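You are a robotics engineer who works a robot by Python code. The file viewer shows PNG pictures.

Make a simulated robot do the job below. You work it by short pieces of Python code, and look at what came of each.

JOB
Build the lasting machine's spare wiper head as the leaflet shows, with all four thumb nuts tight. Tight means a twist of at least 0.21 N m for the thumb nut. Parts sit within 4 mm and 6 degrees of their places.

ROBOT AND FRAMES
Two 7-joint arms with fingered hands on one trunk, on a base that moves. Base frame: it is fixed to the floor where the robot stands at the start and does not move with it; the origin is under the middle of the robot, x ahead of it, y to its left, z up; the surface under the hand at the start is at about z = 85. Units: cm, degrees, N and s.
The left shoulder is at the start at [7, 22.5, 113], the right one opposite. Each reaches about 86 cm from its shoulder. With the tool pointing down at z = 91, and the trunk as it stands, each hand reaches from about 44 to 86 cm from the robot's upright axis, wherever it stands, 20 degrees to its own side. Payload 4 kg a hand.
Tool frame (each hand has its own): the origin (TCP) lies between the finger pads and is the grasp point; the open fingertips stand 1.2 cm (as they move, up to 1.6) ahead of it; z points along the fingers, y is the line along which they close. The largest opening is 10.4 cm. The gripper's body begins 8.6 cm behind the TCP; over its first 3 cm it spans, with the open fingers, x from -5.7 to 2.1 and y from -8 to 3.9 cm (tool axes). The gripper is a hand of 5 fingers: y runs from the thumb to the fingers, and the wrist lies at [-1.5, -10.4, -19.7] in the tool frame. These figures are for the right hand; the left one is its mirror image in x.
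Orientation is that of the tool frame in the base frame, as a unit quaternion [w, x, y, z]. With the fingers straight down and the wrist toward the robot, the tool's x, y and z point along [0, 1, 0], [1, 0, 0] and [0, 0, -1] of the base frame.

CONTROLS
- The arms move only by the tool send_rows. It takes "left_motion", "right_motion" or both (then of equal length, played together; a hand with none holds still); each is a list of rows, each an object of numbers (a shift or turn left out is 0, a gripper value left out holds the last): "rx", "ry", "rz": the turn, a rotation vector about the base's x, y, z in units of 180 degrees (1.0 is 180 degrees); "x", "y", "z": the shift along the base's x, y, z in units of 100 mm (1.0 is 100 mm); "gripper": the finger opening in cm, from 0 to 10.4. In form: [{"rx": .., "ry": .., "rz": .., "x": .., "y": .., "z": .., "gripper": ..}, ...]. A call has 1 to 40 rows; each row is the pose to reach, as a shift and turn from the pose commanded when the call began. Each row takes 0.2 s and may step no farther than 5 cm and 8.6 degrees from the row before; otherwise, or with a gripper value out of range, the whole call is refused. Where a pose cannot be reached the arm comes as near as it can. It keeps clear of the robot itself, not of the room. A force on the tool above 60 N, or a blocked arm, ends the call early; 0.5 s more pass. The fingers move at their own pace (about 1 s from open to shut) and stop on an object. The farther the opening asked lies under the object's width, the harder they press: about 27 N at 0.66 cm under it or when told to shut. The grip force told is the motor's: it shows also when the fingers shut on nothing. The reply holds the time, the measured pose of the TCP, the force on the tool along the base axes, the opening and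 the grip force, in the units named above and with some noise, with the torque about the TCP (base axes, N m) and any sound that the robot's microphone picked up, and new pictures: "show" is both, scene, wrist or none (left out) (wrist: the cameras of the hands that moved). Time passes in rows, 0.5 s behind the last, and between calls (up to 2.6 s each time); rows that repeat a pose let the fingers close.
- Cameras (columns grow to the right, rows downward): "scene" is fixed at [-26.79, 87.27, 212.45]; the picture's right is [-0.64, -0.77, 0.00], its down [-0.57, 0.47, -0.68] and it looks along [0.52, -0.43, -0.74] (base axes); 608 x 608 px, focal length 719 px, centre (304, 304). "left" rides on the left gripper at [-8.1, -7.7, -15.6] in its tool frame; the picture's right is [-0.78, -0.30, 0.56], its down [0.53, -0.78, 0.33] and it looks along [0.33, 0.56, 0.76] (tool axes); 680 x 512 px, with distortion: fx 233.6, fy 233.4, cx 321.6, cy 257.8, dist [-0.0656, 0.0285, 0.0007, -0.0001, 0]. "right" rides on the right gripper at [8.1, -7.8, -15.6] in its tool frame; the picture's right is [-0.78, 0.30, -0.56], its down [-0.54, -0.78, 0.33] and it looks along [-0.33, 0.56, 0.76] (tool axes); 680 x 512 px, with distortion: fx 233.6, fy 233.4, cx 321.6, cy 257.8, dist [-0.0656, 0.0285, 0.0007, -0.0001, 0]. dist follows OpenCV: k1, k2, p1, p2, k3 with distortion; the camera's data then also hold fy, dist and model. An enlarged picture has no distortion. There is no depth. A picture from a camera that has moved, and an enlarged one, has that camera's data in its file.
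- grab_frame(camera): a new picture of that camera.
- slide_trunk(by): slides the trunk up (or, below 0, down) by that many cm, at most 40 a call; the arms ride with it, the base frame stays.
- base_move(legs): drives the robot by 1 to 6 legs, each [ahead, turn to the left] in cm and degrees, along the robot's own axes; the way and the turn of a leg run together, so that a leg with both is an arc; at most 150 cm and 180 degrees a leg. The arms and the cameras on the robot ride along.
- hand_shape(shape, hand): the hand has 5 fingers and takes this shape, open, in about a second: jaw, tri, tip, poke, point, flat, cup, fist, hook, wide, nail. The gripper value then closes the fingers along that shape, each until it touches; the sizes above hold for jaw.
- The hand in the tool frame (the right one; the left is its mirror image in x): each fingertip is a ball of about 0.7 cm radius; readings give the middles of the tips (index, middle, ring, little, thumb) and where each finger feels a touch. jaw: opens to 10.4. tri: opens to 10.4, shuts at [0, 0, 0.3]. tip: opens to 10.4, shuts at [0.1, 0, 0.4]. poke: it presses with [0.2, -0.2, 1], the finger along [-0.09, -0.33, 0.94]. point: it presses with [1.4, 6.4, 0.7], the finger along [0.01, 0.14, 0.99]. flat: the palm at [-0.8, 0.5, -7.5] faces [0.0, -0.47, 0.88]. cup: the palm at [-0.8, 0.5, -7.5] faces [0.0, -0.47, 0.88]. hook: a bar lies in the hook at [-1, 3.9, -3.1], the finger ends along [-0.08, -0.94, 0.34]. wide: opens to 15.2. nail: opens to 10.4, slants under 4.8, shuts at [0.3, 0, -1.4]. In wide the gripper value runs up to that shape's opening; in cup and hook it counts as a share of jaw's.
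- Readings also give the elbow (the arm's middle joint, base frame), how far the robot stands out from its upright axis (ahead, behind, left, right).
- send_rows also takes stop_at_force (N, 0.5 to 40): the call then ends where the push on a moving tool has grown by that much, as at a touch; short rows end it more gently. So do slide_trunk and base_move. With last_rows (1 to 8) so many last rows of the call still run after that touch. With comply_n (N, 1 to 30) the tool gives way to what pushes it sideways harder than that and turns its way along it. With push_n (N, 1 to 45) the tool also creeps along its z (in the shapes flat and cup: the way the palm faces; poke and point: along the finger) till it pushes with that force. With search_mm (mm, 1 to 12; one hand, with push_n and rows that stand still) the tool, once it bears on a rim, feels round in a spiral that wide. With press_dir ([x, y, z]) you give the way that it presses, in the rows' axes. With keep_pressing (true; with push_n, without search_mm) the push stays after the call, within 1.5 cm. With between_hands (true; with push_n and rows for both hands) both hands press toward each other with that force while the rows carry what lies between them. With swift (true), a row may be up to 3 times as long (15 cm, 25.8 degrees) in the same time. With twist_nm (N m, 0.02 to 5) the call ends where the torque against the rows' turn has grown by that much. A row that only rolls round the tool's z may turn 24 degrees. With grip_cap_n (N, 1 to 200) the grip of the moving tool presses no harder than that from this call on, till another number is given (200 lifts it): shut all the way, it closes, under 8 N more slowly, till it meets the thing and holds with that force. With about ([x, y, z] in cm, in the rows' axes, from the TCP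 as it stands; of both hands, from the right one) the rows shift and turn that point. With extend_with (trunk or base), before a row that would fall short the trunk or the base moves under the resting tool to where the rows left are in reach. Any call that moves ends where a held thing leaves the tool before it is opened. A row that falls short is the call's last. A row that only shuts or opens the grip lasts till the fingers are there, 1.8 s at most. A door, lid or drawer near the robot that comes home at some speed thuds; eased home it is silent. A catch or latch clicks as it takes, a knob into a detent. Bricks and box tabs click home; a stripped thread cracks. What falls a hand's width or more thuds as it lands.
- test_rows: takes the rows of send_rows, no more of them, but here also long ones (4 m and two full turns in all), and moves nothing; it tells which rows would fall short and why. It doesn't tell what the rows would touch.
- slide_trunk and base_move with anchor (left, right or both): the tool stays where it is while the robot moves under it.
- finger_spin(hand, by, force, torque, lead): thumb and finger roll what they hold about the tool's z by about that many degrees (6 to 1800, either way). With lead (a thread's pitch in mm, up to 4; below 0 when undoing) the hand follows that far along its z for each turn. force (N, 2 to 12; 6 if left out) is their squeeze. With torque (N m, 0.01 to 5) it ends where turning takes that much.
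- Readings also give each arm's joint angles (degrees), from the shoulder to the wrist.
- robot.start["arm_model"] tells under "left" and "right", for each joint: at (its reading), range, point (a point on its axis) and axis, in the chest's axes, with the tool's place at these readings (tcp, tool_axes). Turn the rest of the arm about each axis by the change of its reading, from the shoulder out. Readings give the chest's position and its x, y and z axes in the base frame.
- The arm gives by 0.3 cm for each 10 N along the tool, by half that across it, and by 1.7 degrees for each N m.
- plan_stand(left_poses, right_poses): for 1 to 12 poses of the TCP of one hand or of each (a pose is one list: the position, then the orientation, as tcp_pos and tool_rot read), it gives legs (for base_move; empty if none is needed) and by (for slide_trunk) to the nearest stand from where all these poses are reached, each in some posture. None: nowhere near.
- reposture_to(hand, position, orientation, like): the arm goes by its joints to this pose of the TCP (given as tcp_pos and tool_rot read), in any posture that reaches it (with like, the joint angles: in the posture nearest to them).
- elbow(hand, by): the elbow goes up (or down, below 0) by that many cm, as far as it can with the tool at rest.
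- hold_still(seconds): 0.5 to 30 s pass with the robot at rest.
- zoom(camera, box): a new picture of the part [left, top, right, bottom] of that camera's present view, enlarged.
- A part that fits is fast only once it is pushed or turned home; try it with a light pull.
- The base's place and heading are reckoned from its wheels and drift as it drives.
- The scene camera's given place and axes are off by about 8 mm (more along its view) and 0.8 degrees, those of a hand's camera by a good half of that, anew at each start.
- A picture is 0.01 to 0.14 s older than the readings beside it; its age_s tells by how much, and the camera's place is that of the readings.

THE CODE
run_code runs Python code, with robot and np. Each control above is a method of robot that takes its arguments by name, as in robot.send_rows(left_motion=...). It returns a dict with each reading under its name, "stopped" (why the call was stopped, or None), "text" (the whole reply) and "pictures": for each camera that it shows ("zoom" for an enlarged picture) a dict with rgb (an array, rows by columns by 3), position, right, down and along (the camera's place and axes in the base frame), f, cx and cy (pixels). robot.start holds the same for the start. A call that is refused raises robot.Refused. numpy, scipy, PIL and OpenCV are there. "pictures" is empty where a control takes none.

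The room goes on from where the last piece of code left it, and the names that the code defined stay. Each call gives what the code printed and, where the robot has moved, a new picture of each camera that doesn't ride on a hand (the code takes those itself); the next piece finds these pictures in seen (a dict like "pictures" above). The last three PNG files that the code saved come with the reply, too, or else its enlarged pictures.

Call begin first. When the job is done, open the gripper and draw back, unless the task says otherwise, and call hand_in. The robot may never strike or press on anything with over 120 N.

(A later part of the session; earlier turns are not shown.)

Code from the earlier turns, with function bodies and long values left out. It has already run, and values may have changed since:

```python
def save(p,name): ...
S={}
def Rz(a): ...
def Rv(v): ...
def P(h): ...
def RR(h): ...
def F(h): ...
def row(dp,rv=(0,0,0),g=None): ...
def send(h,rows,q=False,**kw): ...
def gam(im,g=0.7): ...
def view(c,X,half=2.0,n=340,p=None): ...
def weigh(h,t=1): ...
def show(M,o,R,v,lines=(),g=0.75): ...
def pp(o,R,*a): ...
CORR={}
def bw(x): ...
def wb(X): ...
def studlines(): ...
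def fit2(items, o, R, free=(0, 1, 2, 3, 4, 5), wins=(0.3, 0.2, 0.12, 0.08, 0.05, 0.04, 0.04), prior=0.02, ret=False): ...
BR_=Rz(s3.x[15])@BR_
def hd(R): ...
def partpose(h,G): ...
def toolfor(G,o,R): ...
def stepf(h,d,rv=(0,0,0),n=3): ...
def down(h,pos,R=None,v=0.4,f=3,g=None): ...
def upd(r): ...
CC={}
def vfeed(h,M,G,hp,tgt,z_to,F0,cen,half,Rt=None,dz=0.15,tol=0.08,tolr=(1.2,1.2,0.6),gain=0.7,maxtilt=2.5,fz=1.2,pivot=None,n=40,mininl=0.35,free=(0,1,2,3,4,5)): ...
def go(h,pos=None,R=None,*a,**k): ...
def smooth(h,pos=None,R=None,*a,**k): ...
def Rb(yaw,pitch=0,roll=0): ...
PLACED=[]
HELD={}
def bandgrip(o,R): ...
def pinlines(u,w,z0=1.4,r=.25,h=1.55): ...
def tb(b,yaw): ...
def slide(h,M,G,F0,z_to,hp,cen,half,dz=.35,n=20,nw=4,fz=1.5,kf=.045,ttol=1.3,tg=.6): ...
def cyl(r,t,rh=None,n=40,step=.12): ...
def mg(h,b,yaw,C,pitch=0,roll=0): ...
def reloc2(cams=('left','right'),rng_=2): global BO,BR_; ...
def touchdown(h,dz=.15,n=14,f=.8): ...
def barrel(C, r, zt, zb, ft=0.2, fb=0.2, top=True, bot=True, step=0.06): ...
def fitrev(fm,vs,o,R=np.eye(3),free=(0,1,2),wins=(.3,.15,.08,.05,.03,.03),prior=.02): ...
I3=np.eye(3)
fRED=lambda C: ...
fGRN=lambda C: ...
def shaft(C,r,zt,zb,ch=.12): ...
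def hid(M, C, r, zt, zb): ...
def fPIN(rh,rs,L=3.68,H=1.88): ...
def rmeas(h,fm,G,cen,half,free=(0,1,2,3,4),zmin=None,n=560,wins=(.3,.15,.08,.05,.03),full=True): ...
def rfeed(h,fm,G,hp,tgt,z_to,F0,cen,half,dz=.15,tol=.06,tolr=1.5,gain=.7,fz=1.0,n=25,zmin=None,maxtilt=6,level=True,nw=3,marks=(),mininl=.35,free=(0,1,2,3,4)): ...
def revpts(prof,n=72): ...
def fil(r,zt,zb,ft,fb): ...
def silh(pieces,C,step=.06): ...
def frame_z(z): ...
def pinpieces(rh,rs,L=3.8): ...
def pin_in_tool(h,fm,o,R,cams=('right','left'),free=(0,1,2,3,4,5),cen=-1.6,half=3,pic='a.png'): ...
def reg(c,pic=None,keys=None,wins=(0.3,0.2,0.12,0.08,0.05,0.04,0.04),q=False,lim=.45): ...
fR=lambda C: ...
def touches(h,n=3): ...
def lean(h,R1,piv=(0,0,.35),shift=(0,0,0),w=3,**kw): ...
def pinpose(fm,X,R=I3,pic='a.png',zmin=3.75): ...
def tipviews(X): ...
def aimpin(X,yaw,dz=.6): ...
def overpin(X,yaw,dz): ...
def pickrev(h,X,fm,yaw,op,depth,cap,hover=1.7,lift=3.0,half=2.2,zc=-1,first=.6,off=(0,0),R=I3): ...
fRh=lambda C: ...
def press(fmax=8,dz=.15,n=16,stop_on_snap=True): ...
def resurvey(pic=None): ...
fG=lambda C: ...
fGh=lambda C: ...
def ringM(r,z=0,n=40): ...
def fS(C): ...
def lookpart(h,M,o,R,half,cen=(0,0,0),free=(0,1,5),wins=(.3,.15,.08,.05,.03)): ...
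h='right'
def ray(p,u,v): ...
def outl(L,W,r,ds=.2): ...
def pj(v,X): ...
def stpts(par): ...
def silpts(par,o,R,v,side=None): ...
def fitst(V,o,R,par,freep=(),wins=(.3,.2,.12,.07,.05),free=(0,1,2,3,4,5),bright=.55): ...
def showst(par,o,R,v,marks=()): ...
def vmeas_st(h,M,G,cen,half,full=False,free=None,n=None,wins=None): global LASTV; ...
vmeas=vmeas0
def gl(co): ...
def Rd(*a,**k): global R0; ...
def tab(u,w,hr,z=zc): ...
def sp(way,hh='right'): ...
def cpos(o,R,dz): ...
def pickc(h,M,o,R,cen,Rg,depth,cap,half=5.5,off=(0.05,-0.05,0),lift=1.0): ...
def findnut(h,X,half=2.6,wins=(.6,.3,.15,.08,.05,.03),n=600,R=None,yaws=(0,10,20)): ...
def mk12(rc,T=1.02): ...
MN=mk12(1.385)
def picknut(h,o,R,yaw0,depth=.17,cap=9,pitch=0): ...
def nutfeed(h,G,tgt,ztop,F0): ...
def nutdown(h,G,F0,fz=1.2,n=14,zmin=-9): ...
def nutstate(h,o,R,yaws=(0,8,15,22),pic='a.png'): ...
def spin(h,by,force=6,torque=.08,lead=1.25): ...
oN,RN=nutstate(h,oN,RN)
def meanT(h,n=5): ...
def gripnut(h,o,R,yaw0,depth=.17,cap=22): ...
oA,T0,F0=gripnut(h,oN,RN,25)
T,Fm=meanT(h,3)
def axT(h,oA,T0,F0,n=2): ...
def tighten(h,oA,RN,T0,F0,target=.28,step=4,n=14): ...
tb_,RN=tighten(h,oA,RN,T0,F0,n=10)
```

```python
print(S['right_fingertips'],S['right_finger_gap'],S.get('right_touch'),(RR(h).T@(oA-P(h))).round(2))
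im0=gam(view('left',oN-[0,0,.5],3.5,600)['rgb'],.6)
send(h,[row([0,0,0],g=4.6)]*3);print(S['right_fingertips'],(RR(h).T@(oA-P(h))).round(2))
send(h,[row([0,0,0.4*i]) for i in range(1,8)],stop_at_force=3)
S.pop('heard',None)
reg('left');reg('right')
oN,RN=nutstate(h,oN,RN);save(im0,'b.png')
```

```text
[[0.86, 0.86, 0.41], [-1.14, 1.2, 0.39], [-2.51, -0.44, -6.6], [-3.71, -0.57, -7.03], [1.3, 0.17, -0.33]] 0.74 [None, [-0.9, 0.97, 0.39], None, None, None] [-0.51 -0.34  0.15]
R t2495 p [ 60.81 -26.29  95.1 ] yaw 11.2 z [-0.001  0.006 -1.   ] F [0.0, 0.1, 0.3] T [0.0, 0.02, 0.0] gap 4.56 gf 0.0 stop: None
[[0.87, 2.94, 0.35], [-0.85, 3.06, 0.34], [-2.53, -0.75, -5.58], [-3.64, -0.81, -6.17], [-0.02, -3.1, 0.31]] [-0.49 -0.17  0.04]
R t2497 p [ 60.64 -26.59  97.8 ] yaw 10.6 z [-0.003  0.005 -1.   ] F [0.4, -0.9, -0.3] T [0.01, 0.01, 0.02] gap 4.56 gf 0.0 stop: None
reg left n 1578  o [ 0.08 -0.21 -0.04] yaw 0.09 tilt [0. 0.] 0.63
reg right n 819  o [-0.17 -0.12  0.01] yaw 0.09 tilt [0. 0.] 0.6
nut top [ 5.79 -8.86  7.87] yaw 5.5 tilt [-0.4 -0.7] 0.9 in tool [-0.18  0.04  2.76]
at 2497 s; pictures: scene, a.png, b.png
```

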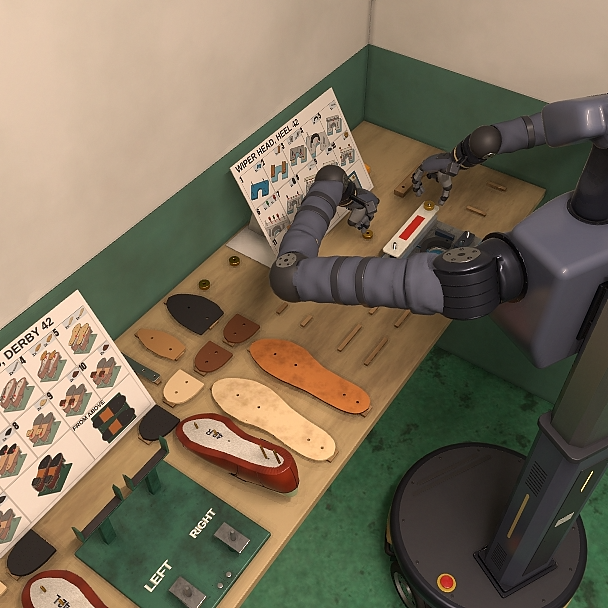

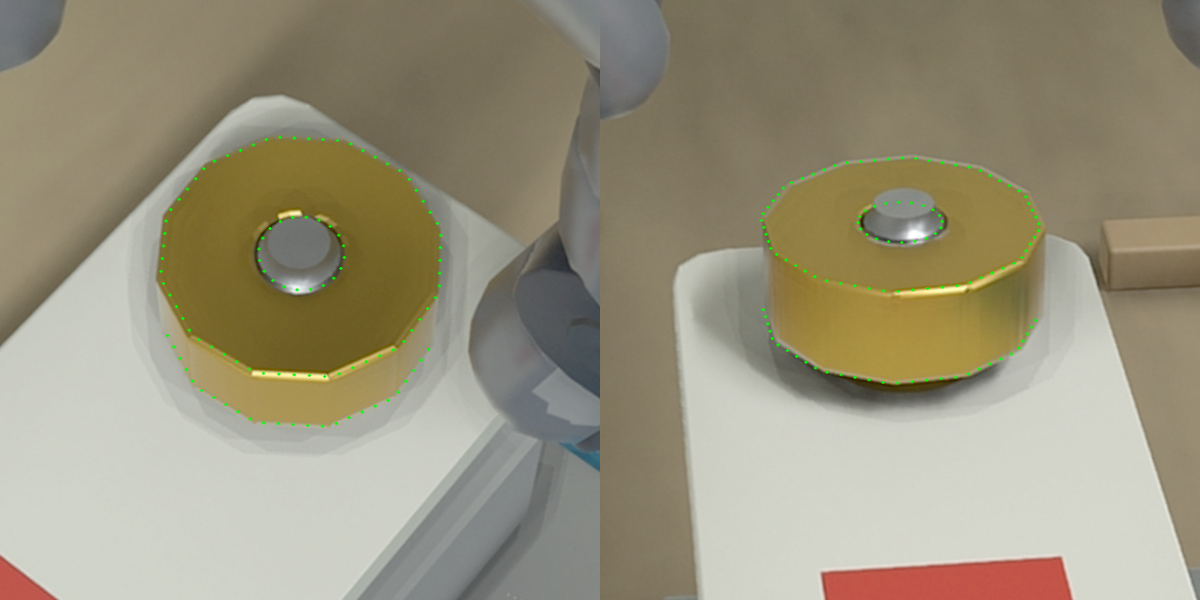

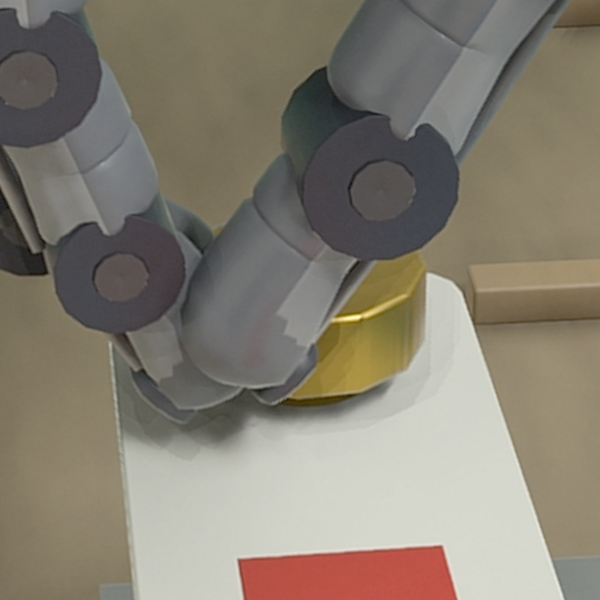

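```python
upd(robot.hand_shape(shape='tip',hand=h))
def atnut(h,o,R,yaw0,depth=.15,off=(0,0,0),op=3.9):
    t=hd(BR_.T@R);yaw=t+30*round((yaw0-t)/30);Rg=Rb(yaw);off=np.array(off,float)
    send(h,[row([0,0,0],g=op)]*2,q=True,grip_cap_n=200)
    if P(h)[2]>o[2]+1.4:
        smooth(h,o+[0,0,1.6]-Rg@off,Rg,v=.8,w=5,q=True);robot.hold_still(seconds=.5)
        CORR.pop(h,None);v=view(h,o-[0,0,.5],2.6,500);o,R,inl=fit2([(MN,v)],o,R,free=(0,1,5),wins=(.4,.25,.15,.08,.05,.03))
        down(h,o-[0,0,depth]-Rg@off,Rg,v=.3,f=2.5)
    else: smooth(h,o-[0,0,depth]-Rg@off,Rg,v=.4,w=5,q=True)
    for i in range(6):
        CORR.pop(h,None);v=view(h,o-[0,0,.5],2.6,500);o2,R2,inl=fit2([(MN,v)],o,R,free=(0,1,5),wins=(.3,.15,.08,.05,.03));e=o2-[0,0,depth]-Rg@off-P(h)
        print(e.round(2),round(inl,2),end=' ')
        if np.linalg.norm(e[:2])<.08 and abs(e[2])<.1: break
        stepf(h,e*.75)
    print();return o2
oA=atnut(h,oN,RN,10)
r=spin(h,60,12,.26,lead=0);print(hd(RR(h))-hd(Rb(0)),S['right_finger_gap'],S['right_shape'],S.get('heard'))
oN,RN=nutstate(h,oN,RN)
```

```text
R t2503 p [ 60.7  -26.67  94.86] yaw 21.3 z [-0.007  0.    -1.   ] F [0.1, -0.4, -0.1] T [0.0, 0.02, 0.0] gap 3.85 gf 0.1 stop: None
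[ 0.02 -0.11  0.02] 0.89 [-0.08  0.13  0.01] 0.88 [ 0.07  0.03 -0.08] 0.87 
fingers rolled: 29.0 | strokes: 2 | stopped: the twist at the wrist rose to the torque asked for | stopped: the twist at the wrist rose to the torque asked for | t 2523.2 TCP [ 5.78 -8.78  7.8 ] F [0.3, -1.2, 0.2]
5.989556182289846 4.23 tip None
nut top [ 5.79 -8.87  7.86] yaw 4.3 tilt [ 0.1 -0.8] 0.94 in tool [-0.09 -0.   -0.06]
at 2523 s; pictures: scene, a.png
```

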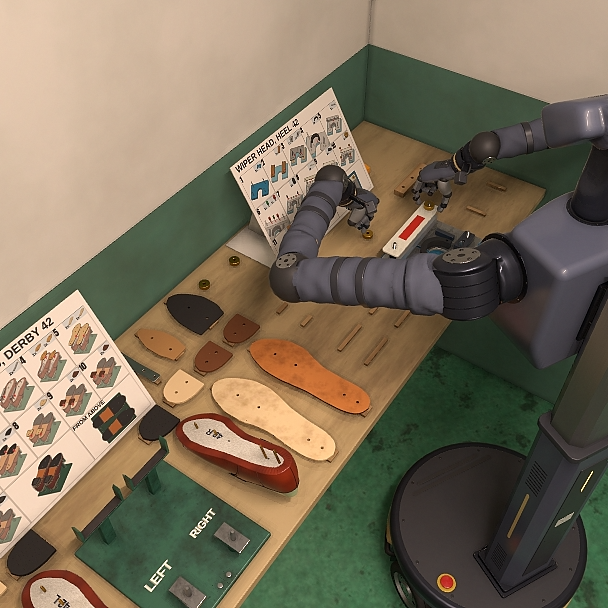

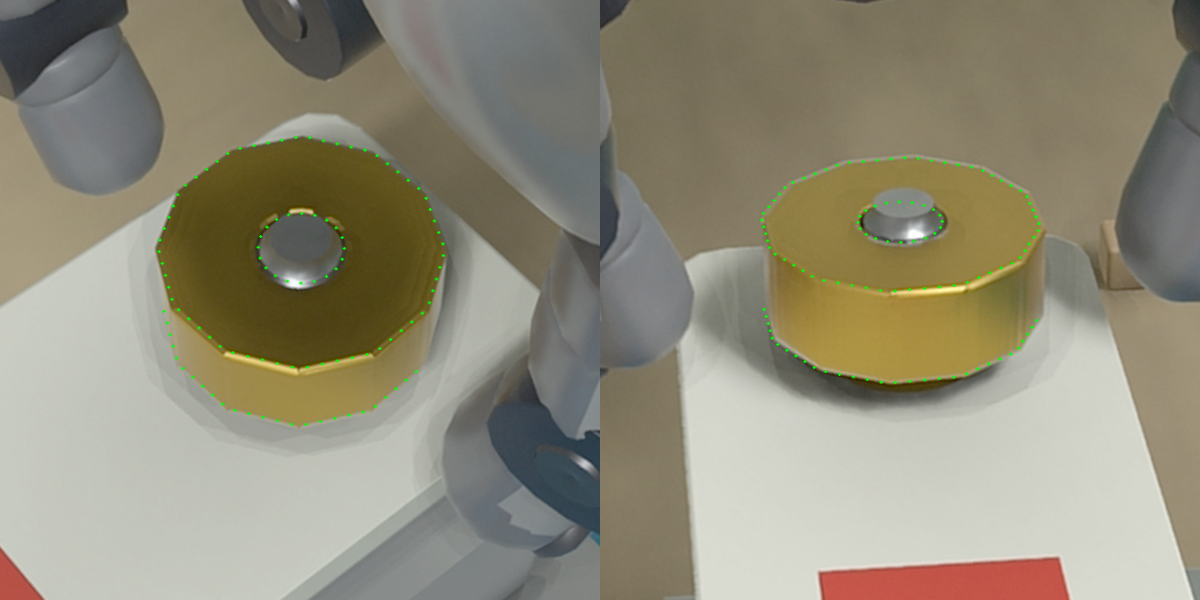

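```python
send(h,[row([0,0,0.5*i]) for i in range(1,6)],stop_at_force=3,q=True)
upd(robot.hand_shape(shape='tri',hand=h))
oA=atnut(h,oN,RN,10,depth=.2,off=(-.05,.05,0))
T0,F0=meanT(h,6);print('zero',T0.round(3),F0.round(2))
send(h,[row([0,0,0],g=0)]*2,grip_cap_n=200,q=True);robot.hold_still(seconds=1.0);touches(h,1)
t,f_=axT(h,oA,T0,F0);print(round(t,3),f_.round(1),S['right_fingertips'],(RR(h).T@(oA-P(h))).round(2))
y0=hd(RR(h))
r=send(h,[row([0,0,0],[0,0,-1.5*i]) for i in range(1,8)],twist_nm=max(.1,.3-t));print(hd(RR(h))-y0,r['right_ft_torque'])
for i in range(4):
    t,f_=axT(h,oA,T0,F0,1);print(round(t,3),f_.round(1),S['right_fingertips'],S['right_gripper_force'],(RR(h).T@(oA-P(h))).round(2))
save(np.hstack([gam(view(c_,oN-[0,0,.5],3.5,600)['rgb'],.6) for c_ in('right','left')]),'a.png')
```

```text
R t2531 p [ 60.58 -26.67  94.84] yaw 20.5 z [ 0.004 -0.001 -1.   ] F [-0.3, -0.3, -0.2] T [0.01, 0.01, 0.06] gap 3.84 gf 0.1 stop: None
[ 0.21 -0.07 -0.02] 0.92 [-0.11 -0.07  0.  ] 0.87 [-0.11 -0.08 -0.01] 0.86 [-0.21  0.08  0.06] 0.9 [ 0.34 -0.09 -0.12] 0.89 [-0.11  0.1   0.21] 0.91 
zero [-0.015 -0.    -0.015] [ 0.06 -0.06 -0.02]
gap 1.58 gf 26.7 [0] touch [0.55 1.23 0.4 ] normal [-0.9  -0.43 -0.02] [1] touch [-0.71  1.26  0.23] normal [ 0.63 -0.71 -0.32] [4] touch [ 0.04 -1.24  0.29] normal [0.22 0.97 0.06]
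0.098 [-1.8  1.  -0.1] [[0.95, 1.42, 0.41], [-0.95, 1.53, 0.35], [-2.52, -0.5, -6.53], [-3.68, -0.59, -6.94], [-0.06, -1.69, 0.26]] [ 0.    0.14 -0.13]
R t2544 p [ 60.61 -26.73  95.  ] yaw 10.0 z [ 0.005  0.006 -1.   ] F [-2.3, -0.5, 0.3] T [0.0, 0.0, 0.19] gap 1.6 gf 27.2 stop: None
-9.971227114035685 [0.0, 0.0, 0.19]
0.196 [-1.3 -0.1 -0.5] [[0.75, 1.48, 0.42], [-0.9, 1.5, 0.35], [-2.46, -0.47, -6.54], [-3.68, -0.59, -6.94], [-0.3, -1.72, 0.3]] 26.7 [-0.06  0.1  -0.02]
0.256 [-1.  -0.7  0.3] [[0.75, 1.48, 0.42], [-0.9, 1.5, 0.35], [-2.46, -0.47, -6.54], [-3.68, -0.59, -6.94], [-0.18, -1.66, 0.31]] 27.3 [-0.03  0.1  -0.02]
0.236 [-1.1 -0.9  0.1] [[0.75, 1.48, 0.42], [-0.9, 1.5, 0.35], [-2.46, -0.47, -6.54], [-3.68, -0.59, -6.94], [-0.09, -1.73, 0.24]] 27.3 [-0.02  0.1  -0.02]
0.244 [-0.8 -1.2  0.2] [[0.75, 1.48, 0.42], [-0.9, 1.5, 0.35], [-2.46, -0.47, -6.54], [-3.68, -0.59, -6.94], [-0.19, -1.76, 0.34]] 27.0 [ 0.05 -0.04 -0.1 ]
at 2546 s; pictures: scene, a.png
```

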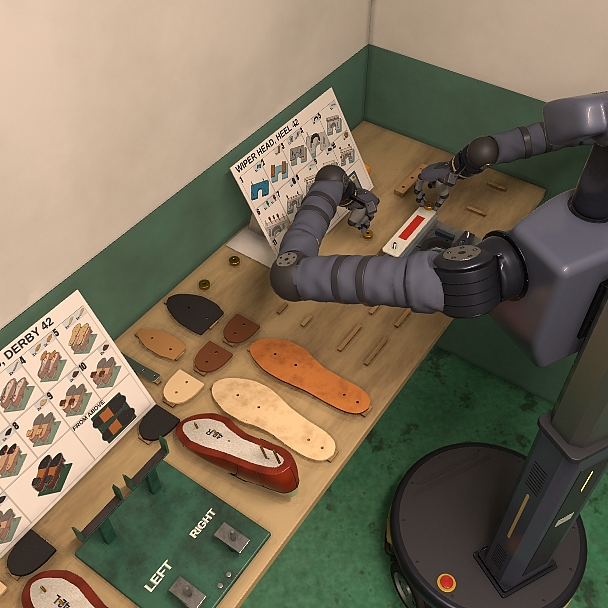

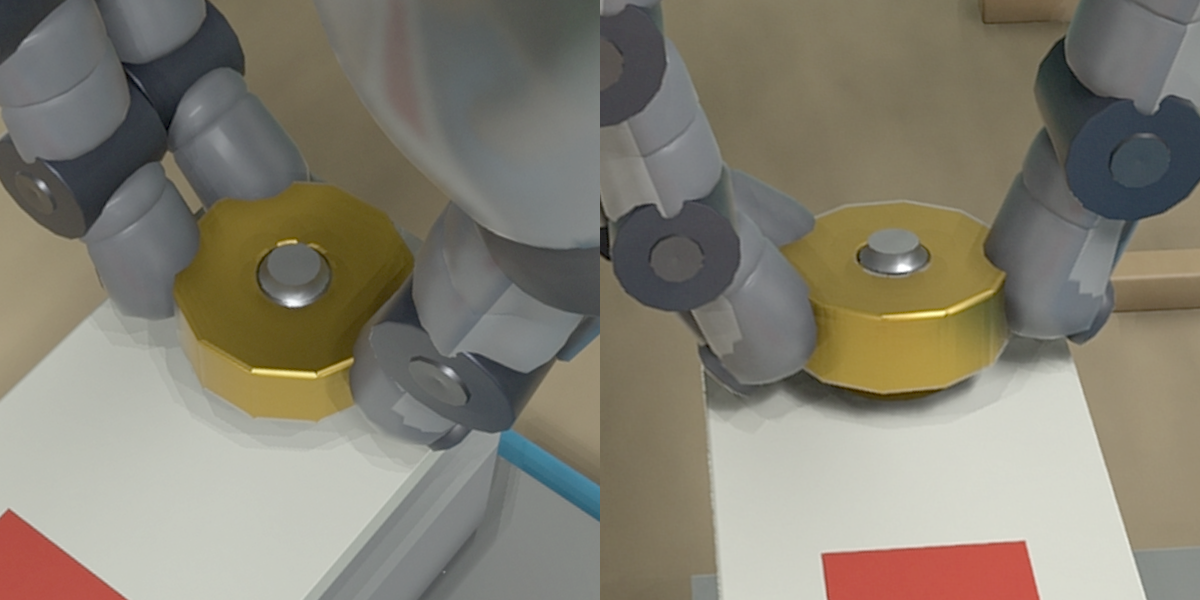

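```python
def nutyaw(o,cams=('left',)):
    vs=[view(c_,o-[0,0,.6],2.4,520) for c_ in cams]
    r=max([fit2([(MN,v) for v in vs],o,BR_@Rz(a),free=(0,1,2,5),wins=(.25,.15,.08,.05,.03)) for a in range(0,30,5)],key=lambda t:t[2])
    return round(hd(BR_.T@r[1])%30,1),round(r[2],2)
print(nutyaw(oN),nutyaw(oN,('right',)))
t,f_=axT(h,oA,T0,F0,4);print(round(t,3))
y0=hd(RR(h))
r=send(h,[row([0,0,0],[0,0,-1.5*i]) for i in range(1,5)],twist_nm=.1);print(hd(RR(h))-y0,r['right_ft_torque'])
t,f_=axT(h,oA,T0,F0,5);print(round(t,3),f_.round(1),S['right_fingertips'],S['right_gripper_force'],(RR(h).T@(oA-P(h))).round(2))
print(nutyaw(oN),nutyaw(oN,('right',)),S.get('heard'))
save(np.hstack([gam(view(c_,oN-[0,0,.5],3.5,600)['rgb'],.6) for c_ in('right','left')]),'a.png')
```

```text
(np.float64(12.7), np.float64(0.8)) (np.float64(7.8), np.float64(0.77))
0.268
R t2550 p [ 60.69 -27.11  94.89] yaw 4.1 z [ 0.004  0.004 -1.   ] F [-0.8, -2.0, -0.2] T [0.0, 0.01, 0.34] gap 1.49 gf 27.2 stop: None
-6.004979505115799 [0.0, 0.01, 0.34]
0.317 [-0.6 -3.8  0.2] [[0.89, 1.58, 0.36], [-0.89, 1.47, 0.27], [-2.46, -0.47, -6.54], [-3.68, -0.59, -6.94], [0.08, -1.8, 0.33]] 27.1 [ 0.29  0.02 -0.16]
(np.float64(28.4), np.float64(0.86)) (np.float64(27.2), np.float64(0.81)) None
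at 2552 s; pictures: scene, a.png
```

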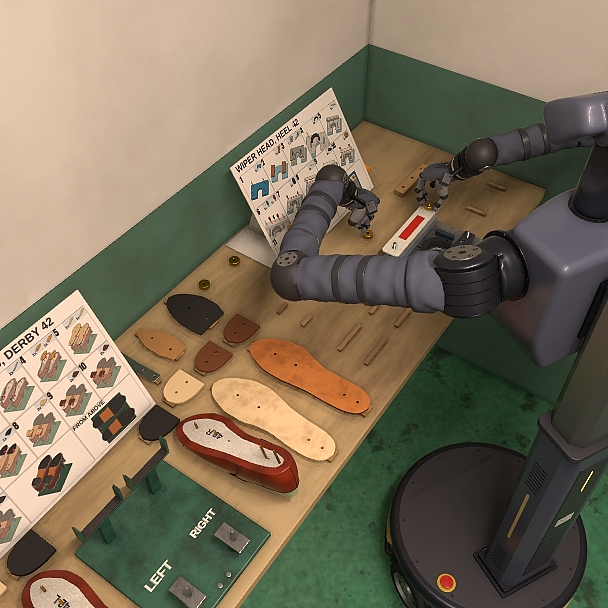

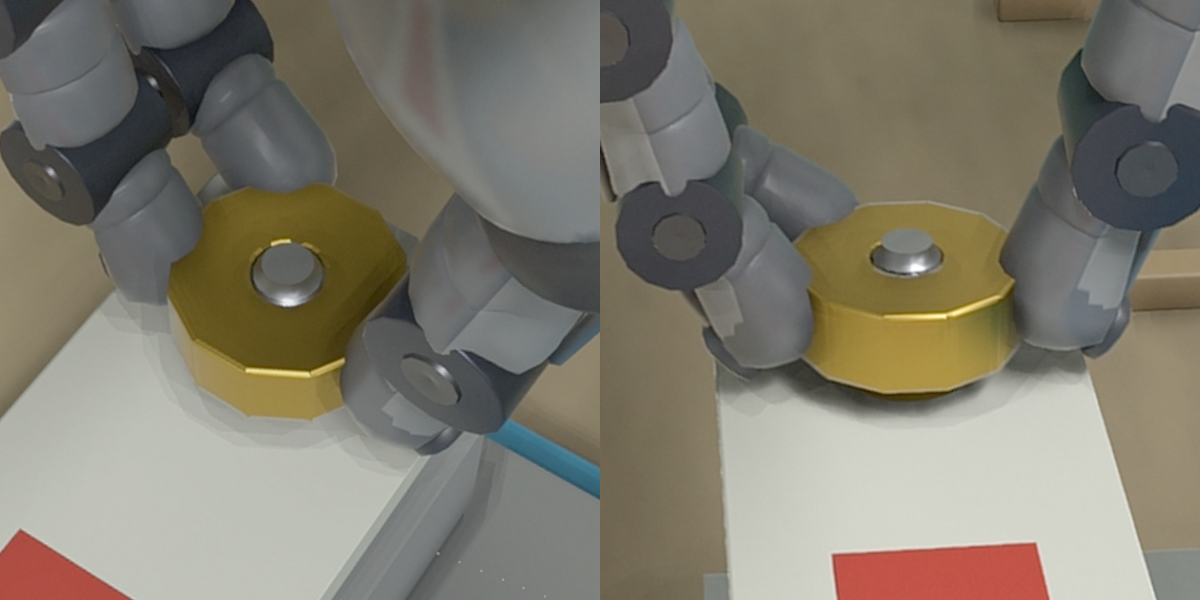

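```python
send(h,[row([0,0,0],g=4.2)]*3)
send(h,[row([0,0,0.4*i]) for i in range(1,9)],stop_at_force=3)
HELD.clear()
robot.hold_still(seconds=.5)
reg('left');reg('right')
oN,RN=nutstate(h,oN,RN,yaws=(0,6,12,18,24))
NUT={'RR':(wb(oN),hd(BR_.T@RN)%30)}
```

```text
R t2555 p [ 60.73 -27.08  94.84] yaw 4.5 z [ 0.004  0.002 -1.   ] F [0.8, 0.4, -0.2] T [-0.03, 0.02, 0.01] gap 4.15 gf 0.0 stop: None
R t2557 p [ 60.76 -26.82  98.14] yaw 3.5 z [ 0.004 -0.001 -1.   ] F [0.3, 0.3, -0.1] T [-0.03, -0.01, 0.0] gap 4.15 gf 0.1 stop: None
reg left n 1579  o [ 0.05 -0.12 -0.03] yaw 0.04 tilt [0. 0.] 0.63
reg right n 675  o [0.19 0.03 0.05] yaw 0.05 tilt [0. 0.] 0.64
nut top [ 5.74 -8.83  7.9 ] yaw 28.2 tilt [ 0.7 -1.1] 0.93 in tool [ 0.1  -0.12  3.08]
at 2558 s; pictures: scene, a.png
```

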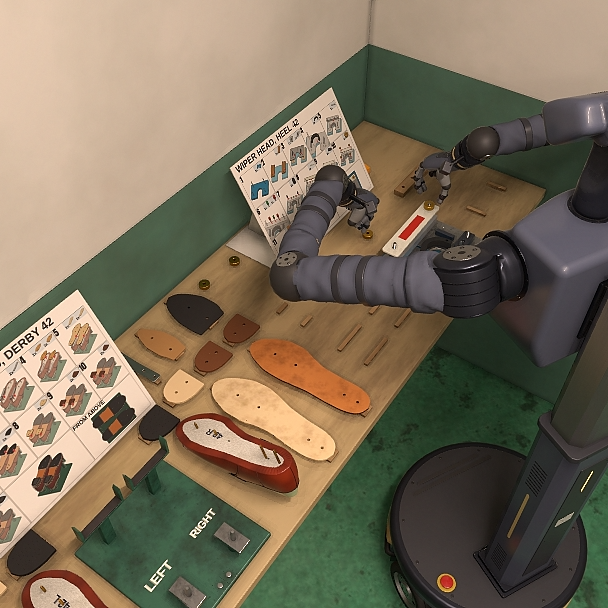

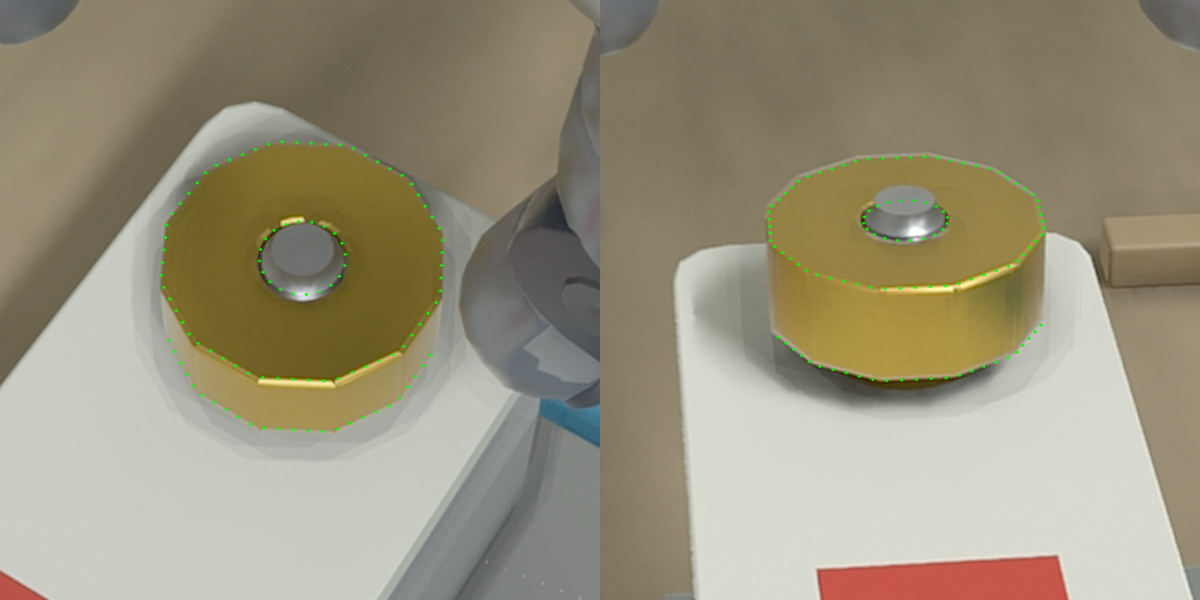

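```python
PLACED.append(['NRR',MN,wb(oN),BR_.T@RN,(0,-1.02),False])
go('left',bw([15,25,7]),Rb(-100),fine=False)
upd(robot.hand_shape(shape='tip',hand=h))
go(h,bw([6,-8,13]),Rb(0),g=3.8,fine=False)
XN=bw([17.25,.9,-.42])
go(h,bw([17.25,.9,13]),Rb(10),fine=False)
down(h,XN+[0,0,5],Rb(10),v=1.2)
robot.hold_still(seconds=.5)
oN,RN,v=findnut(h,XN,yaws=(0,8,15,22));save(np.hstack([gam(view(h,XN,14,600)['rgb']),show(MN,oN,RN,v,g=.6)]),'a.png')
```

```text
L t2559 p [60.37  8.48 94.19] yaw -84.0 z [ 0.002  0.004 -1.   ] F [1.0, 0.2, 0.1] T [0.03, 0.02, 0.0] gap 0.0 gf 0.0 stop: None
R t2561 p [ 60.72 -25.84 100.3 ] yaw 15.8 z [ 0.004  0.002 -1.   ] F [-0.5, 0.6, -0.2] T [0.04, -0.01, -0.01] gap 4.95 gf 0.1 stop: None
R t2563 p [ 69.1  -14.21 100.07] yaw 26.0 z [-0.005 -0.004 -1.   ] F [-0.3, 0.3, 0.2] T [0.01, -0.03, 0.04] gap 3.66 gf 0.1 stop: None
R t2567 p [ 68.98 -14.24  91.7 ] yaw 25.6 z [-0.001 -0.002 -1.   ] F [0.1, -0.3, 0.2] T [0.02, -0.02, 0.03] gap 3.66 gf 0.1 stop: None
nut [17.27  1.   -0.42] 16.9 0.91 in tool [0.06 0.13 4.96]
at 2567 s; pictures: scene, a.png
```

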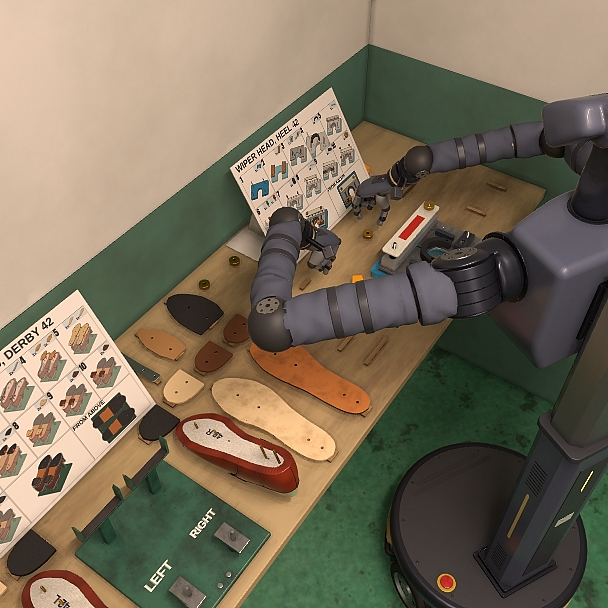

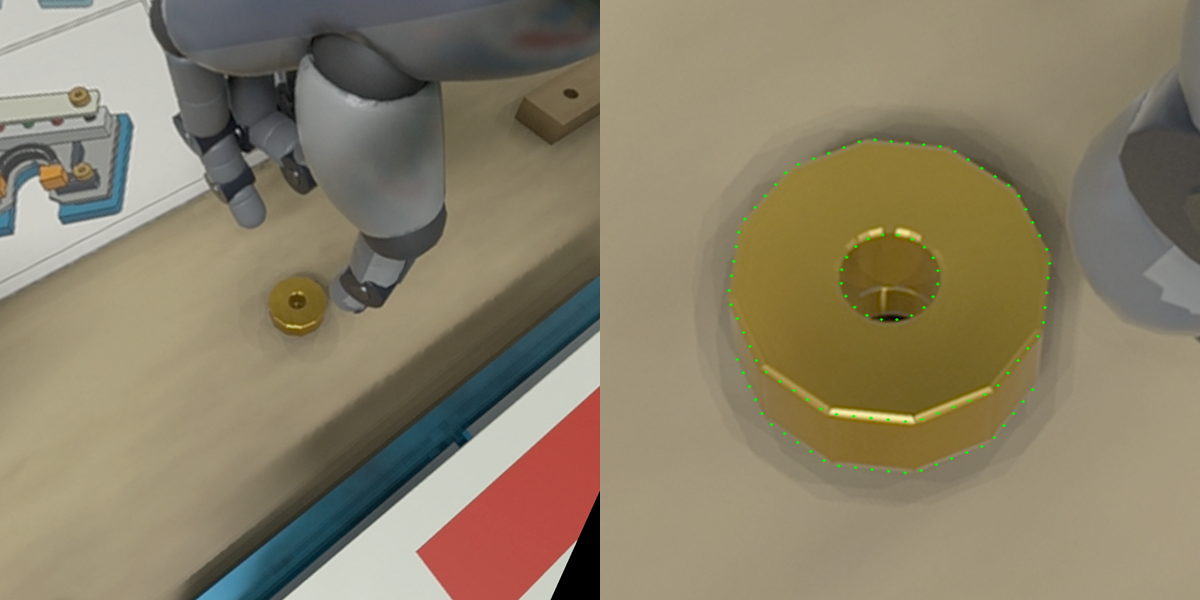

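```python
G,Gm=picknut(h,oN,RN,10);print(G[0],Gm[0])
assert S['right_touch'][0] is not None and S['right_touch'][4] is not None and np.linalg.norm(G[0]-Gm[0])<.5
HELD['right']=(MN,(0,-1.02))
smooth(h,P(h)+[0,0,11.5],RR(h))
pos,Rt=toolfor(G,bw([5.75,8.75,11.5]),Rb(10)@G[1])
smooth(h,pos,Rb(10));touches(h,2)
robot.hold_still(seconds=.5)
CC.clear()
G2,inl,vs=vmeas(h,MN,G,(0,0,-1.5),3.6,full=True);o,R=partpose(h,G2);pp(wb(o),BR_.T@R,inl);print(G[0],G2[0])
save(np.hstack([show(MN,o,R,v,studlines(),.6) for v in vs]),'a.png')
```

```text
R t2569 p [ 69.11 -14.33  88.84] yaw 32.8 z [ 0.002  0.004 -1.   ] F [-0.4, 1.1, 0.2] T [0.01, 0.03, 0.03] gap 3.66 gf 0.0 stop: None
nut [17.34  0.82 -0.42] 16.4 0.82 in tool [-0.    0.07  2.1 ]
R t2572 p [ 69.56 -14.37  86.7 ] yaw 32.8 z [-0.004 -0.003 -1.   ] F [-0.4, -0.8, -0.6] T [-0.02, -0.01, 0.02] gap 3.66 gf 0.0 stop: None
o [17.42  0.88 -0.42] yaw 15.72 tilt [0. 0.] 0.81 in tool [ 0.31 -0.18 -0.04]
o [17.36  0.77 -0.42] yaw 16.54 tilt [0. 0.] 0.88 in tool [ 0.   -0.12 -0.18]
o [17.32  0.75 -0.42] yaw 15.98 tilt [0. 0.] 0.78 in tool [ 0.06 -0.18 -0.14]
o [17.37  0.79 -0.42] yaw 15.96 tilt [0. 0.] 0.79 in tool [ 0.07  0.05 -0.07]
o [17.26  0.79 -0.42] yaw 16.69 tilt [0. 0.] 0.89 in tool [ 0.11 -0.09 -0.12]
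mean F [-0.32, -0.13, 0.1] T [0.02, 0.0, 0.0] gap 3.66 touch None
gap 2.59 gf 3.9 [0] touch [0.18 1.5  0.38] normal [ 0.36 -0.93 -0.03] [4] touch [ 0.16 -1.33  0.33] normal [0.26 0.96 0.03]
mean F [0.07, -0.03, -0.51] T [0.0, 0.0, -0.01] gap 2.59 touch [[0.18, 1.53, 0.41], None, None, None, [0.18, -1.28, 0.25]]
weight [ 0.39  0.1  -0.61]
o [17.46  0.82  0.44] yaw 16.16 tilt [2.37 0.29] 0.72 in tool [ 0.21  0.11 -0.05]
[ 0.10275268 -0.09802887 -0.14095607] [ 0.20770895  0.11169292 -0.05453357]
R t2583 p [ 69.46 -14.42  99.02] yaw 32.5 z [-0.002 -0.004 -1.   ] F [0.0, -0.1, 0.1] T [0.0, -0.02, -0.03] gap 2.59 gf 3.9 stop: None
R t2586 p [55.88 -9.82 98.39] yaw 26.0 z [ 0.003  0.001 -1.   ] F [-1.6, -1.0, -0.6] T [0.02, 0.0, -0.01] gap 2.59 gf 3.5 stop: None
gap 2.59 gf 4.3 [0] touch [0.27 1.46 0.39] normal [ 0.46 -0.89 -0.02] [4] touch [ 0.24 -1.31  0.3 ] normal [ 0.36  0.93 -0.01]
o [ 5.79  9.02 11.54] yaw 11.16 tilt [ 1.17 -0.04] 0.8790697674418605
[ 0.10275268 -0.09802887 -0.14095607] [ 0.29751545  0.09110012 -0.32404877]
at 2588 s; pictures: scene, a.png
```

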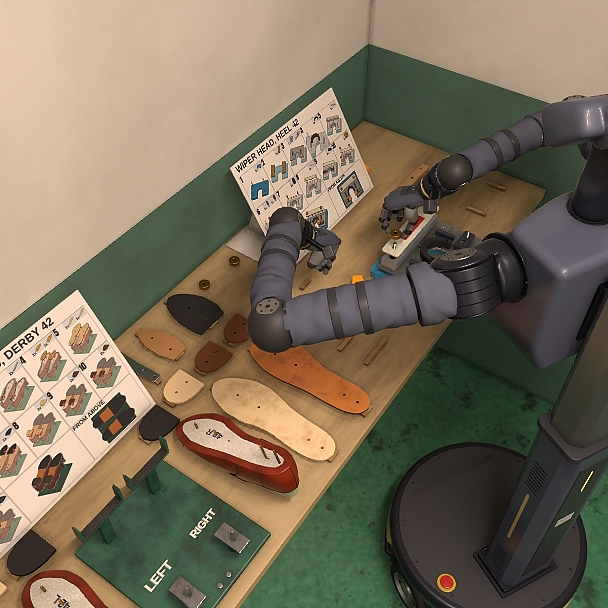

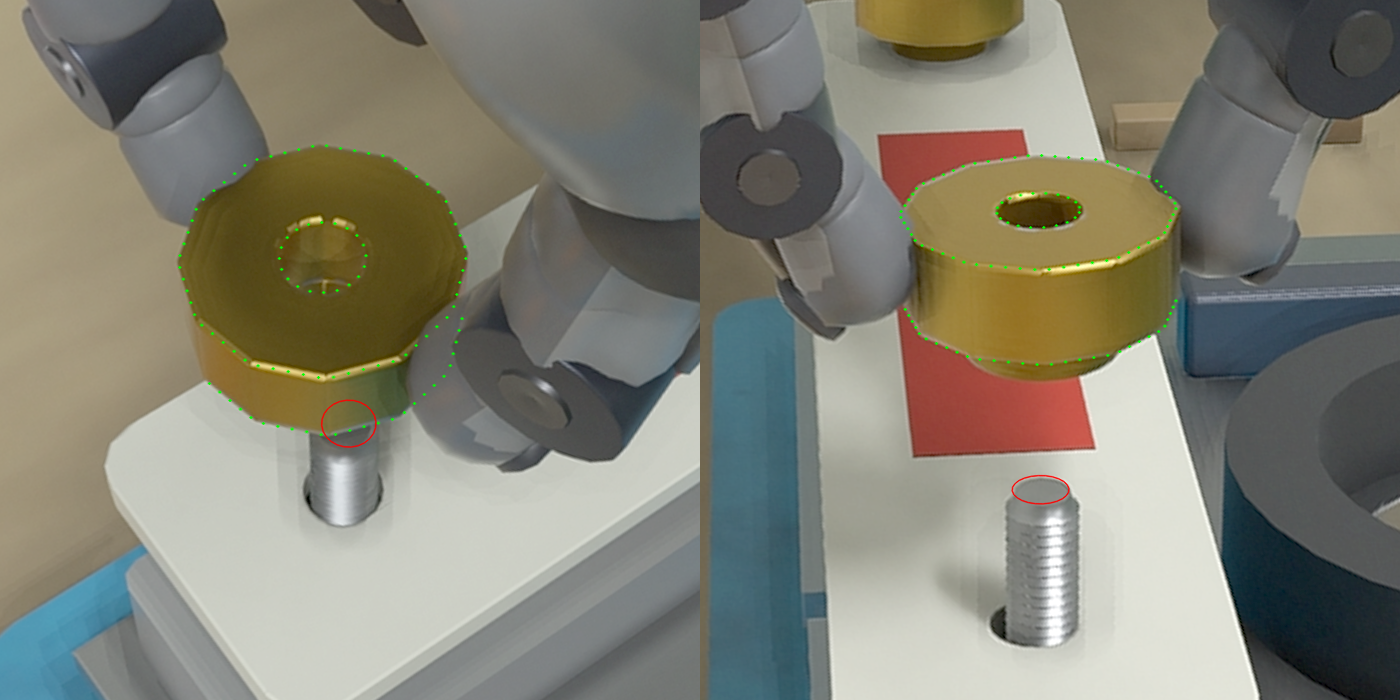

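```python
G=G2;F0=weigh(h,1.2)
def nutfeed(h,G,tgt,ztop,F0):
    R=partpose(h,G)[1];Rt=Rz(hd(R))
    res,G=vfeed(h,MN,G,[0,0,-1.55],tgt,ztop+.35,F0,(0,0,-1.3),3.4,Rt=Rt,dz=.4,tol=.1,tolr=(1.4,1.4,30),nw=3,full=True,n=14,maxtilt=6)
    if res=='done': res,G=vfeed(h,MN,G,[0,0,-1.55],tgt,ztop-.5,F0,(0,0,-1.3),3.4,Rt=Rt,dz=.15,tol=.07,tolr=(2,2,30),nw=3,full=True,n=24,maxtilt=6,fz=1.0)
    return res,G
res,G=nutfeed(h,G,[5.75,8.75],8.18,F0)
if res=='done': G=nutdown(h,G,F0,zmin=6.5,n=18)
```

```text
mean F [-0.08, 0.25, -0.44] T [-0.01, -0.03, 0.03] gap 2.59 touch [[0.26, 1.53, 0.34], None, None, None, [0.22, -1.34, 0.33]]
(0.01 0.27 z9.99 y11.1 t1.2,0.0 i0.86|0.0 0.0 0.0) (-0.02 0.14 z10.05 y10.8 t2.0,-0.5 i0.82|-0.1 -0.2 -0.3) (0.01 -0.01 z10.05 y10.7 t0.2,-0.1 i0.85|-0.2 -0.1 -0.2) (0.05 -0.01 z9.58 y11.1 t-0.2,0.0 i0.82|0.2 -0.1 0.1) (0.06 0.02 z9.22 y10.9 t0.2,-0.1 i0.81|0.3 -0.6 0.2) (0.00 0.01 z8.80 y10.8 t0.8,-0.7 i0.87|0.1 -0.3 0.1) (-0.02 0.09 z8.54 y10.9 t0.8,-0.7 i0.87|0.4 -0.1 -0.2) 
 done
(-0.02 0.09 z8.54 y10.9 t0.8,-0.8 i0.89|0.0 0.0 0.0) (-0.03 -0.08 z8.51 y10.9 t0.8,-0.7 i0.86|0.0 -0.0 -0.8) (-0.00 -0.03 z8.37 y10.9 t0.7,-0.8 i0.85|-0.1 0.1 0.4) (0.06 -0.07 z8.23 y11.2 t-1.0,0.3 i0.90|-0.3 -0.5 0.0) (-0.01 0.03 z8.19 y10.9 t0.5,0.0 i0.84|0.1 0.2 -0.5) (0.02 -0.00 z8.03 y10.9 t0.2,0.2 i0.80|0.2 -0.4 0.1) (-0.06 -0.02 z7.90 y10.8 t0.4,-0.7 i0.82|0.2 -0.3 -0.3) (-0.01 -0.01 z7.77 y11.3 t-0.4,0.3 i0.88|-0.0 0.2 -0.2) (0.01 0.00 z7.75 y11.2 t-0.6,0.1 i0.92|0.0 -0.1 0.0) (0.02 0.02 z7.61 y11.0 t0.4,-0.2 i0.84|0.3 0.1 -0.6) 
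 done
(5.72 8.76 z7.57 t0.7,-1.2 i0.84|0.0 0.1 0.0) (5.76 8.75 z7.42 t-0.1,-0.8 i0.81|0.1 -0.5 -0.2) (5.76 8.81 z7.29 t0.8,-0.8 i0.84|0.2 0.1 0.0) (5.71 8.78 z7.27 t0.7,-1.6 i0.80|-0.1 0.0 -0.0) (5.73 8.80 z7.13 t0.7,0.1 i0.83|0.3 -0.3 -0.1) (5.74 8.82 z6.95 t0.6,-0.2 i0.83|0.7 -0.1 -0.0) (5.73 8.81 z6.94 t1.1,-0.1 i0.84|-0.0 -0.8 1.4)
at 2607 s; pictures: scene, a.png
```

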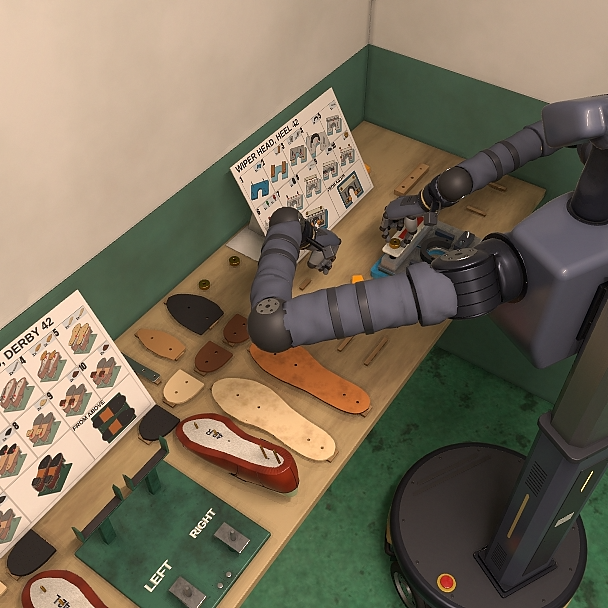

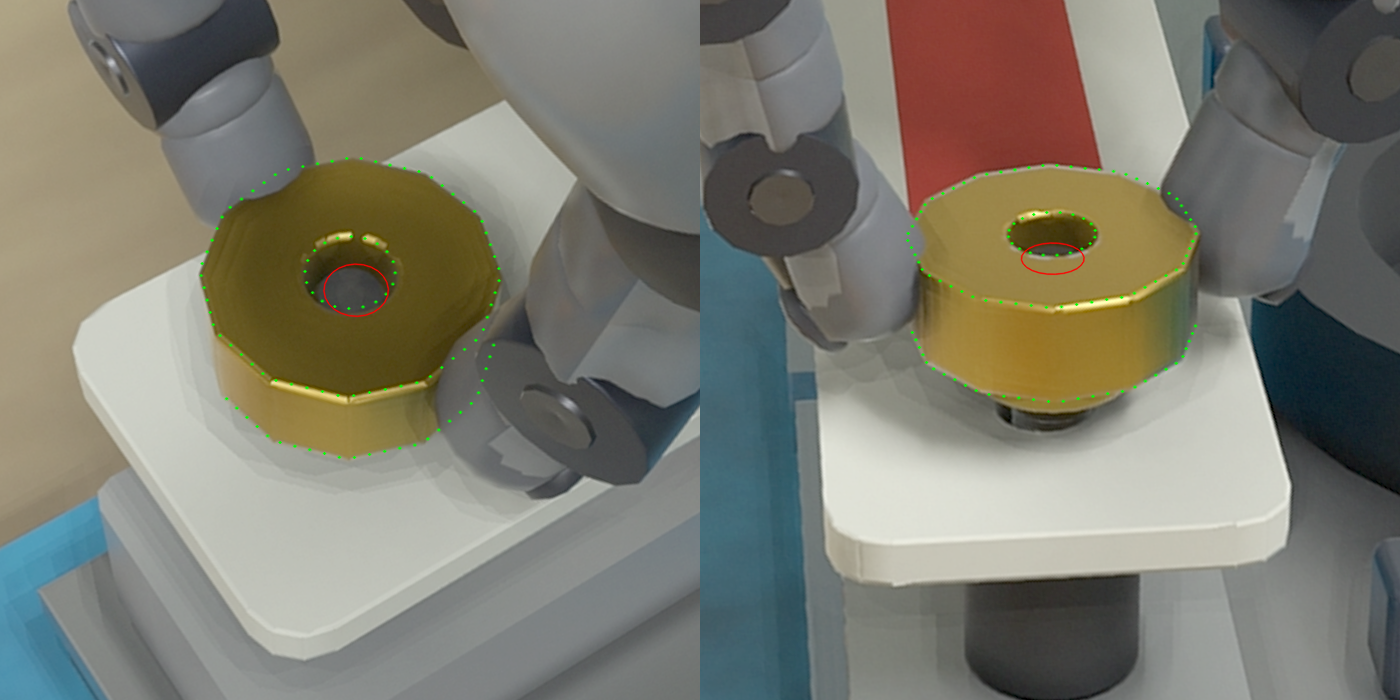

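```python
oN,RN=nutstate(h,*partpose(h,G),pic=None);z0=wb(oN)[2]
send(h,[row([0,0,0])]*1,grip_cap_n=9,q=True)
r=spin(h,360,6,.08)
oN,RN=nutstate(h,oN,RN)
assert wb(oN)[2]<z0-.05
r=spin(h,900,6,.08)
oN,RN=nutstate(h,oN-[0,0,.25],RN)
```

```text
nut top [5.76 8.81 8.5 ] yaw 10.6 tilt [ 0.8 -0.2] 0.85 in tool [ 0.55  0.11 -0.09]
fingers rolled: 362.0 | strokes: 10 | stopped: None | t 2628.0 TCP [5.69 8.43 8.18] F [0.9, 0.4, -0.8]
nut top [5.76 8.81 8.33] yaw 23.4 tilt [ 1.4 -0.4] 0.89 in tool [ 0.35  0.15 -0.15]
fingers rolled: 890.0 | strokes: 25 | stopped: the twist at the wrist rose to the torque asked for | stopped: the twist at the wrist rose to the torque asked for | t 2689.5 TCP [5.8  8.5  7.78] F [0.1, -0.6, 0.3]
nut top [5.78 8.8  7.98] yaw 21.1 tilt [-0.  -1.2] 0.91 in tool [ 0.3   0.03 -0.2 ]
at 2689 s; pictures: scene, a.png
```

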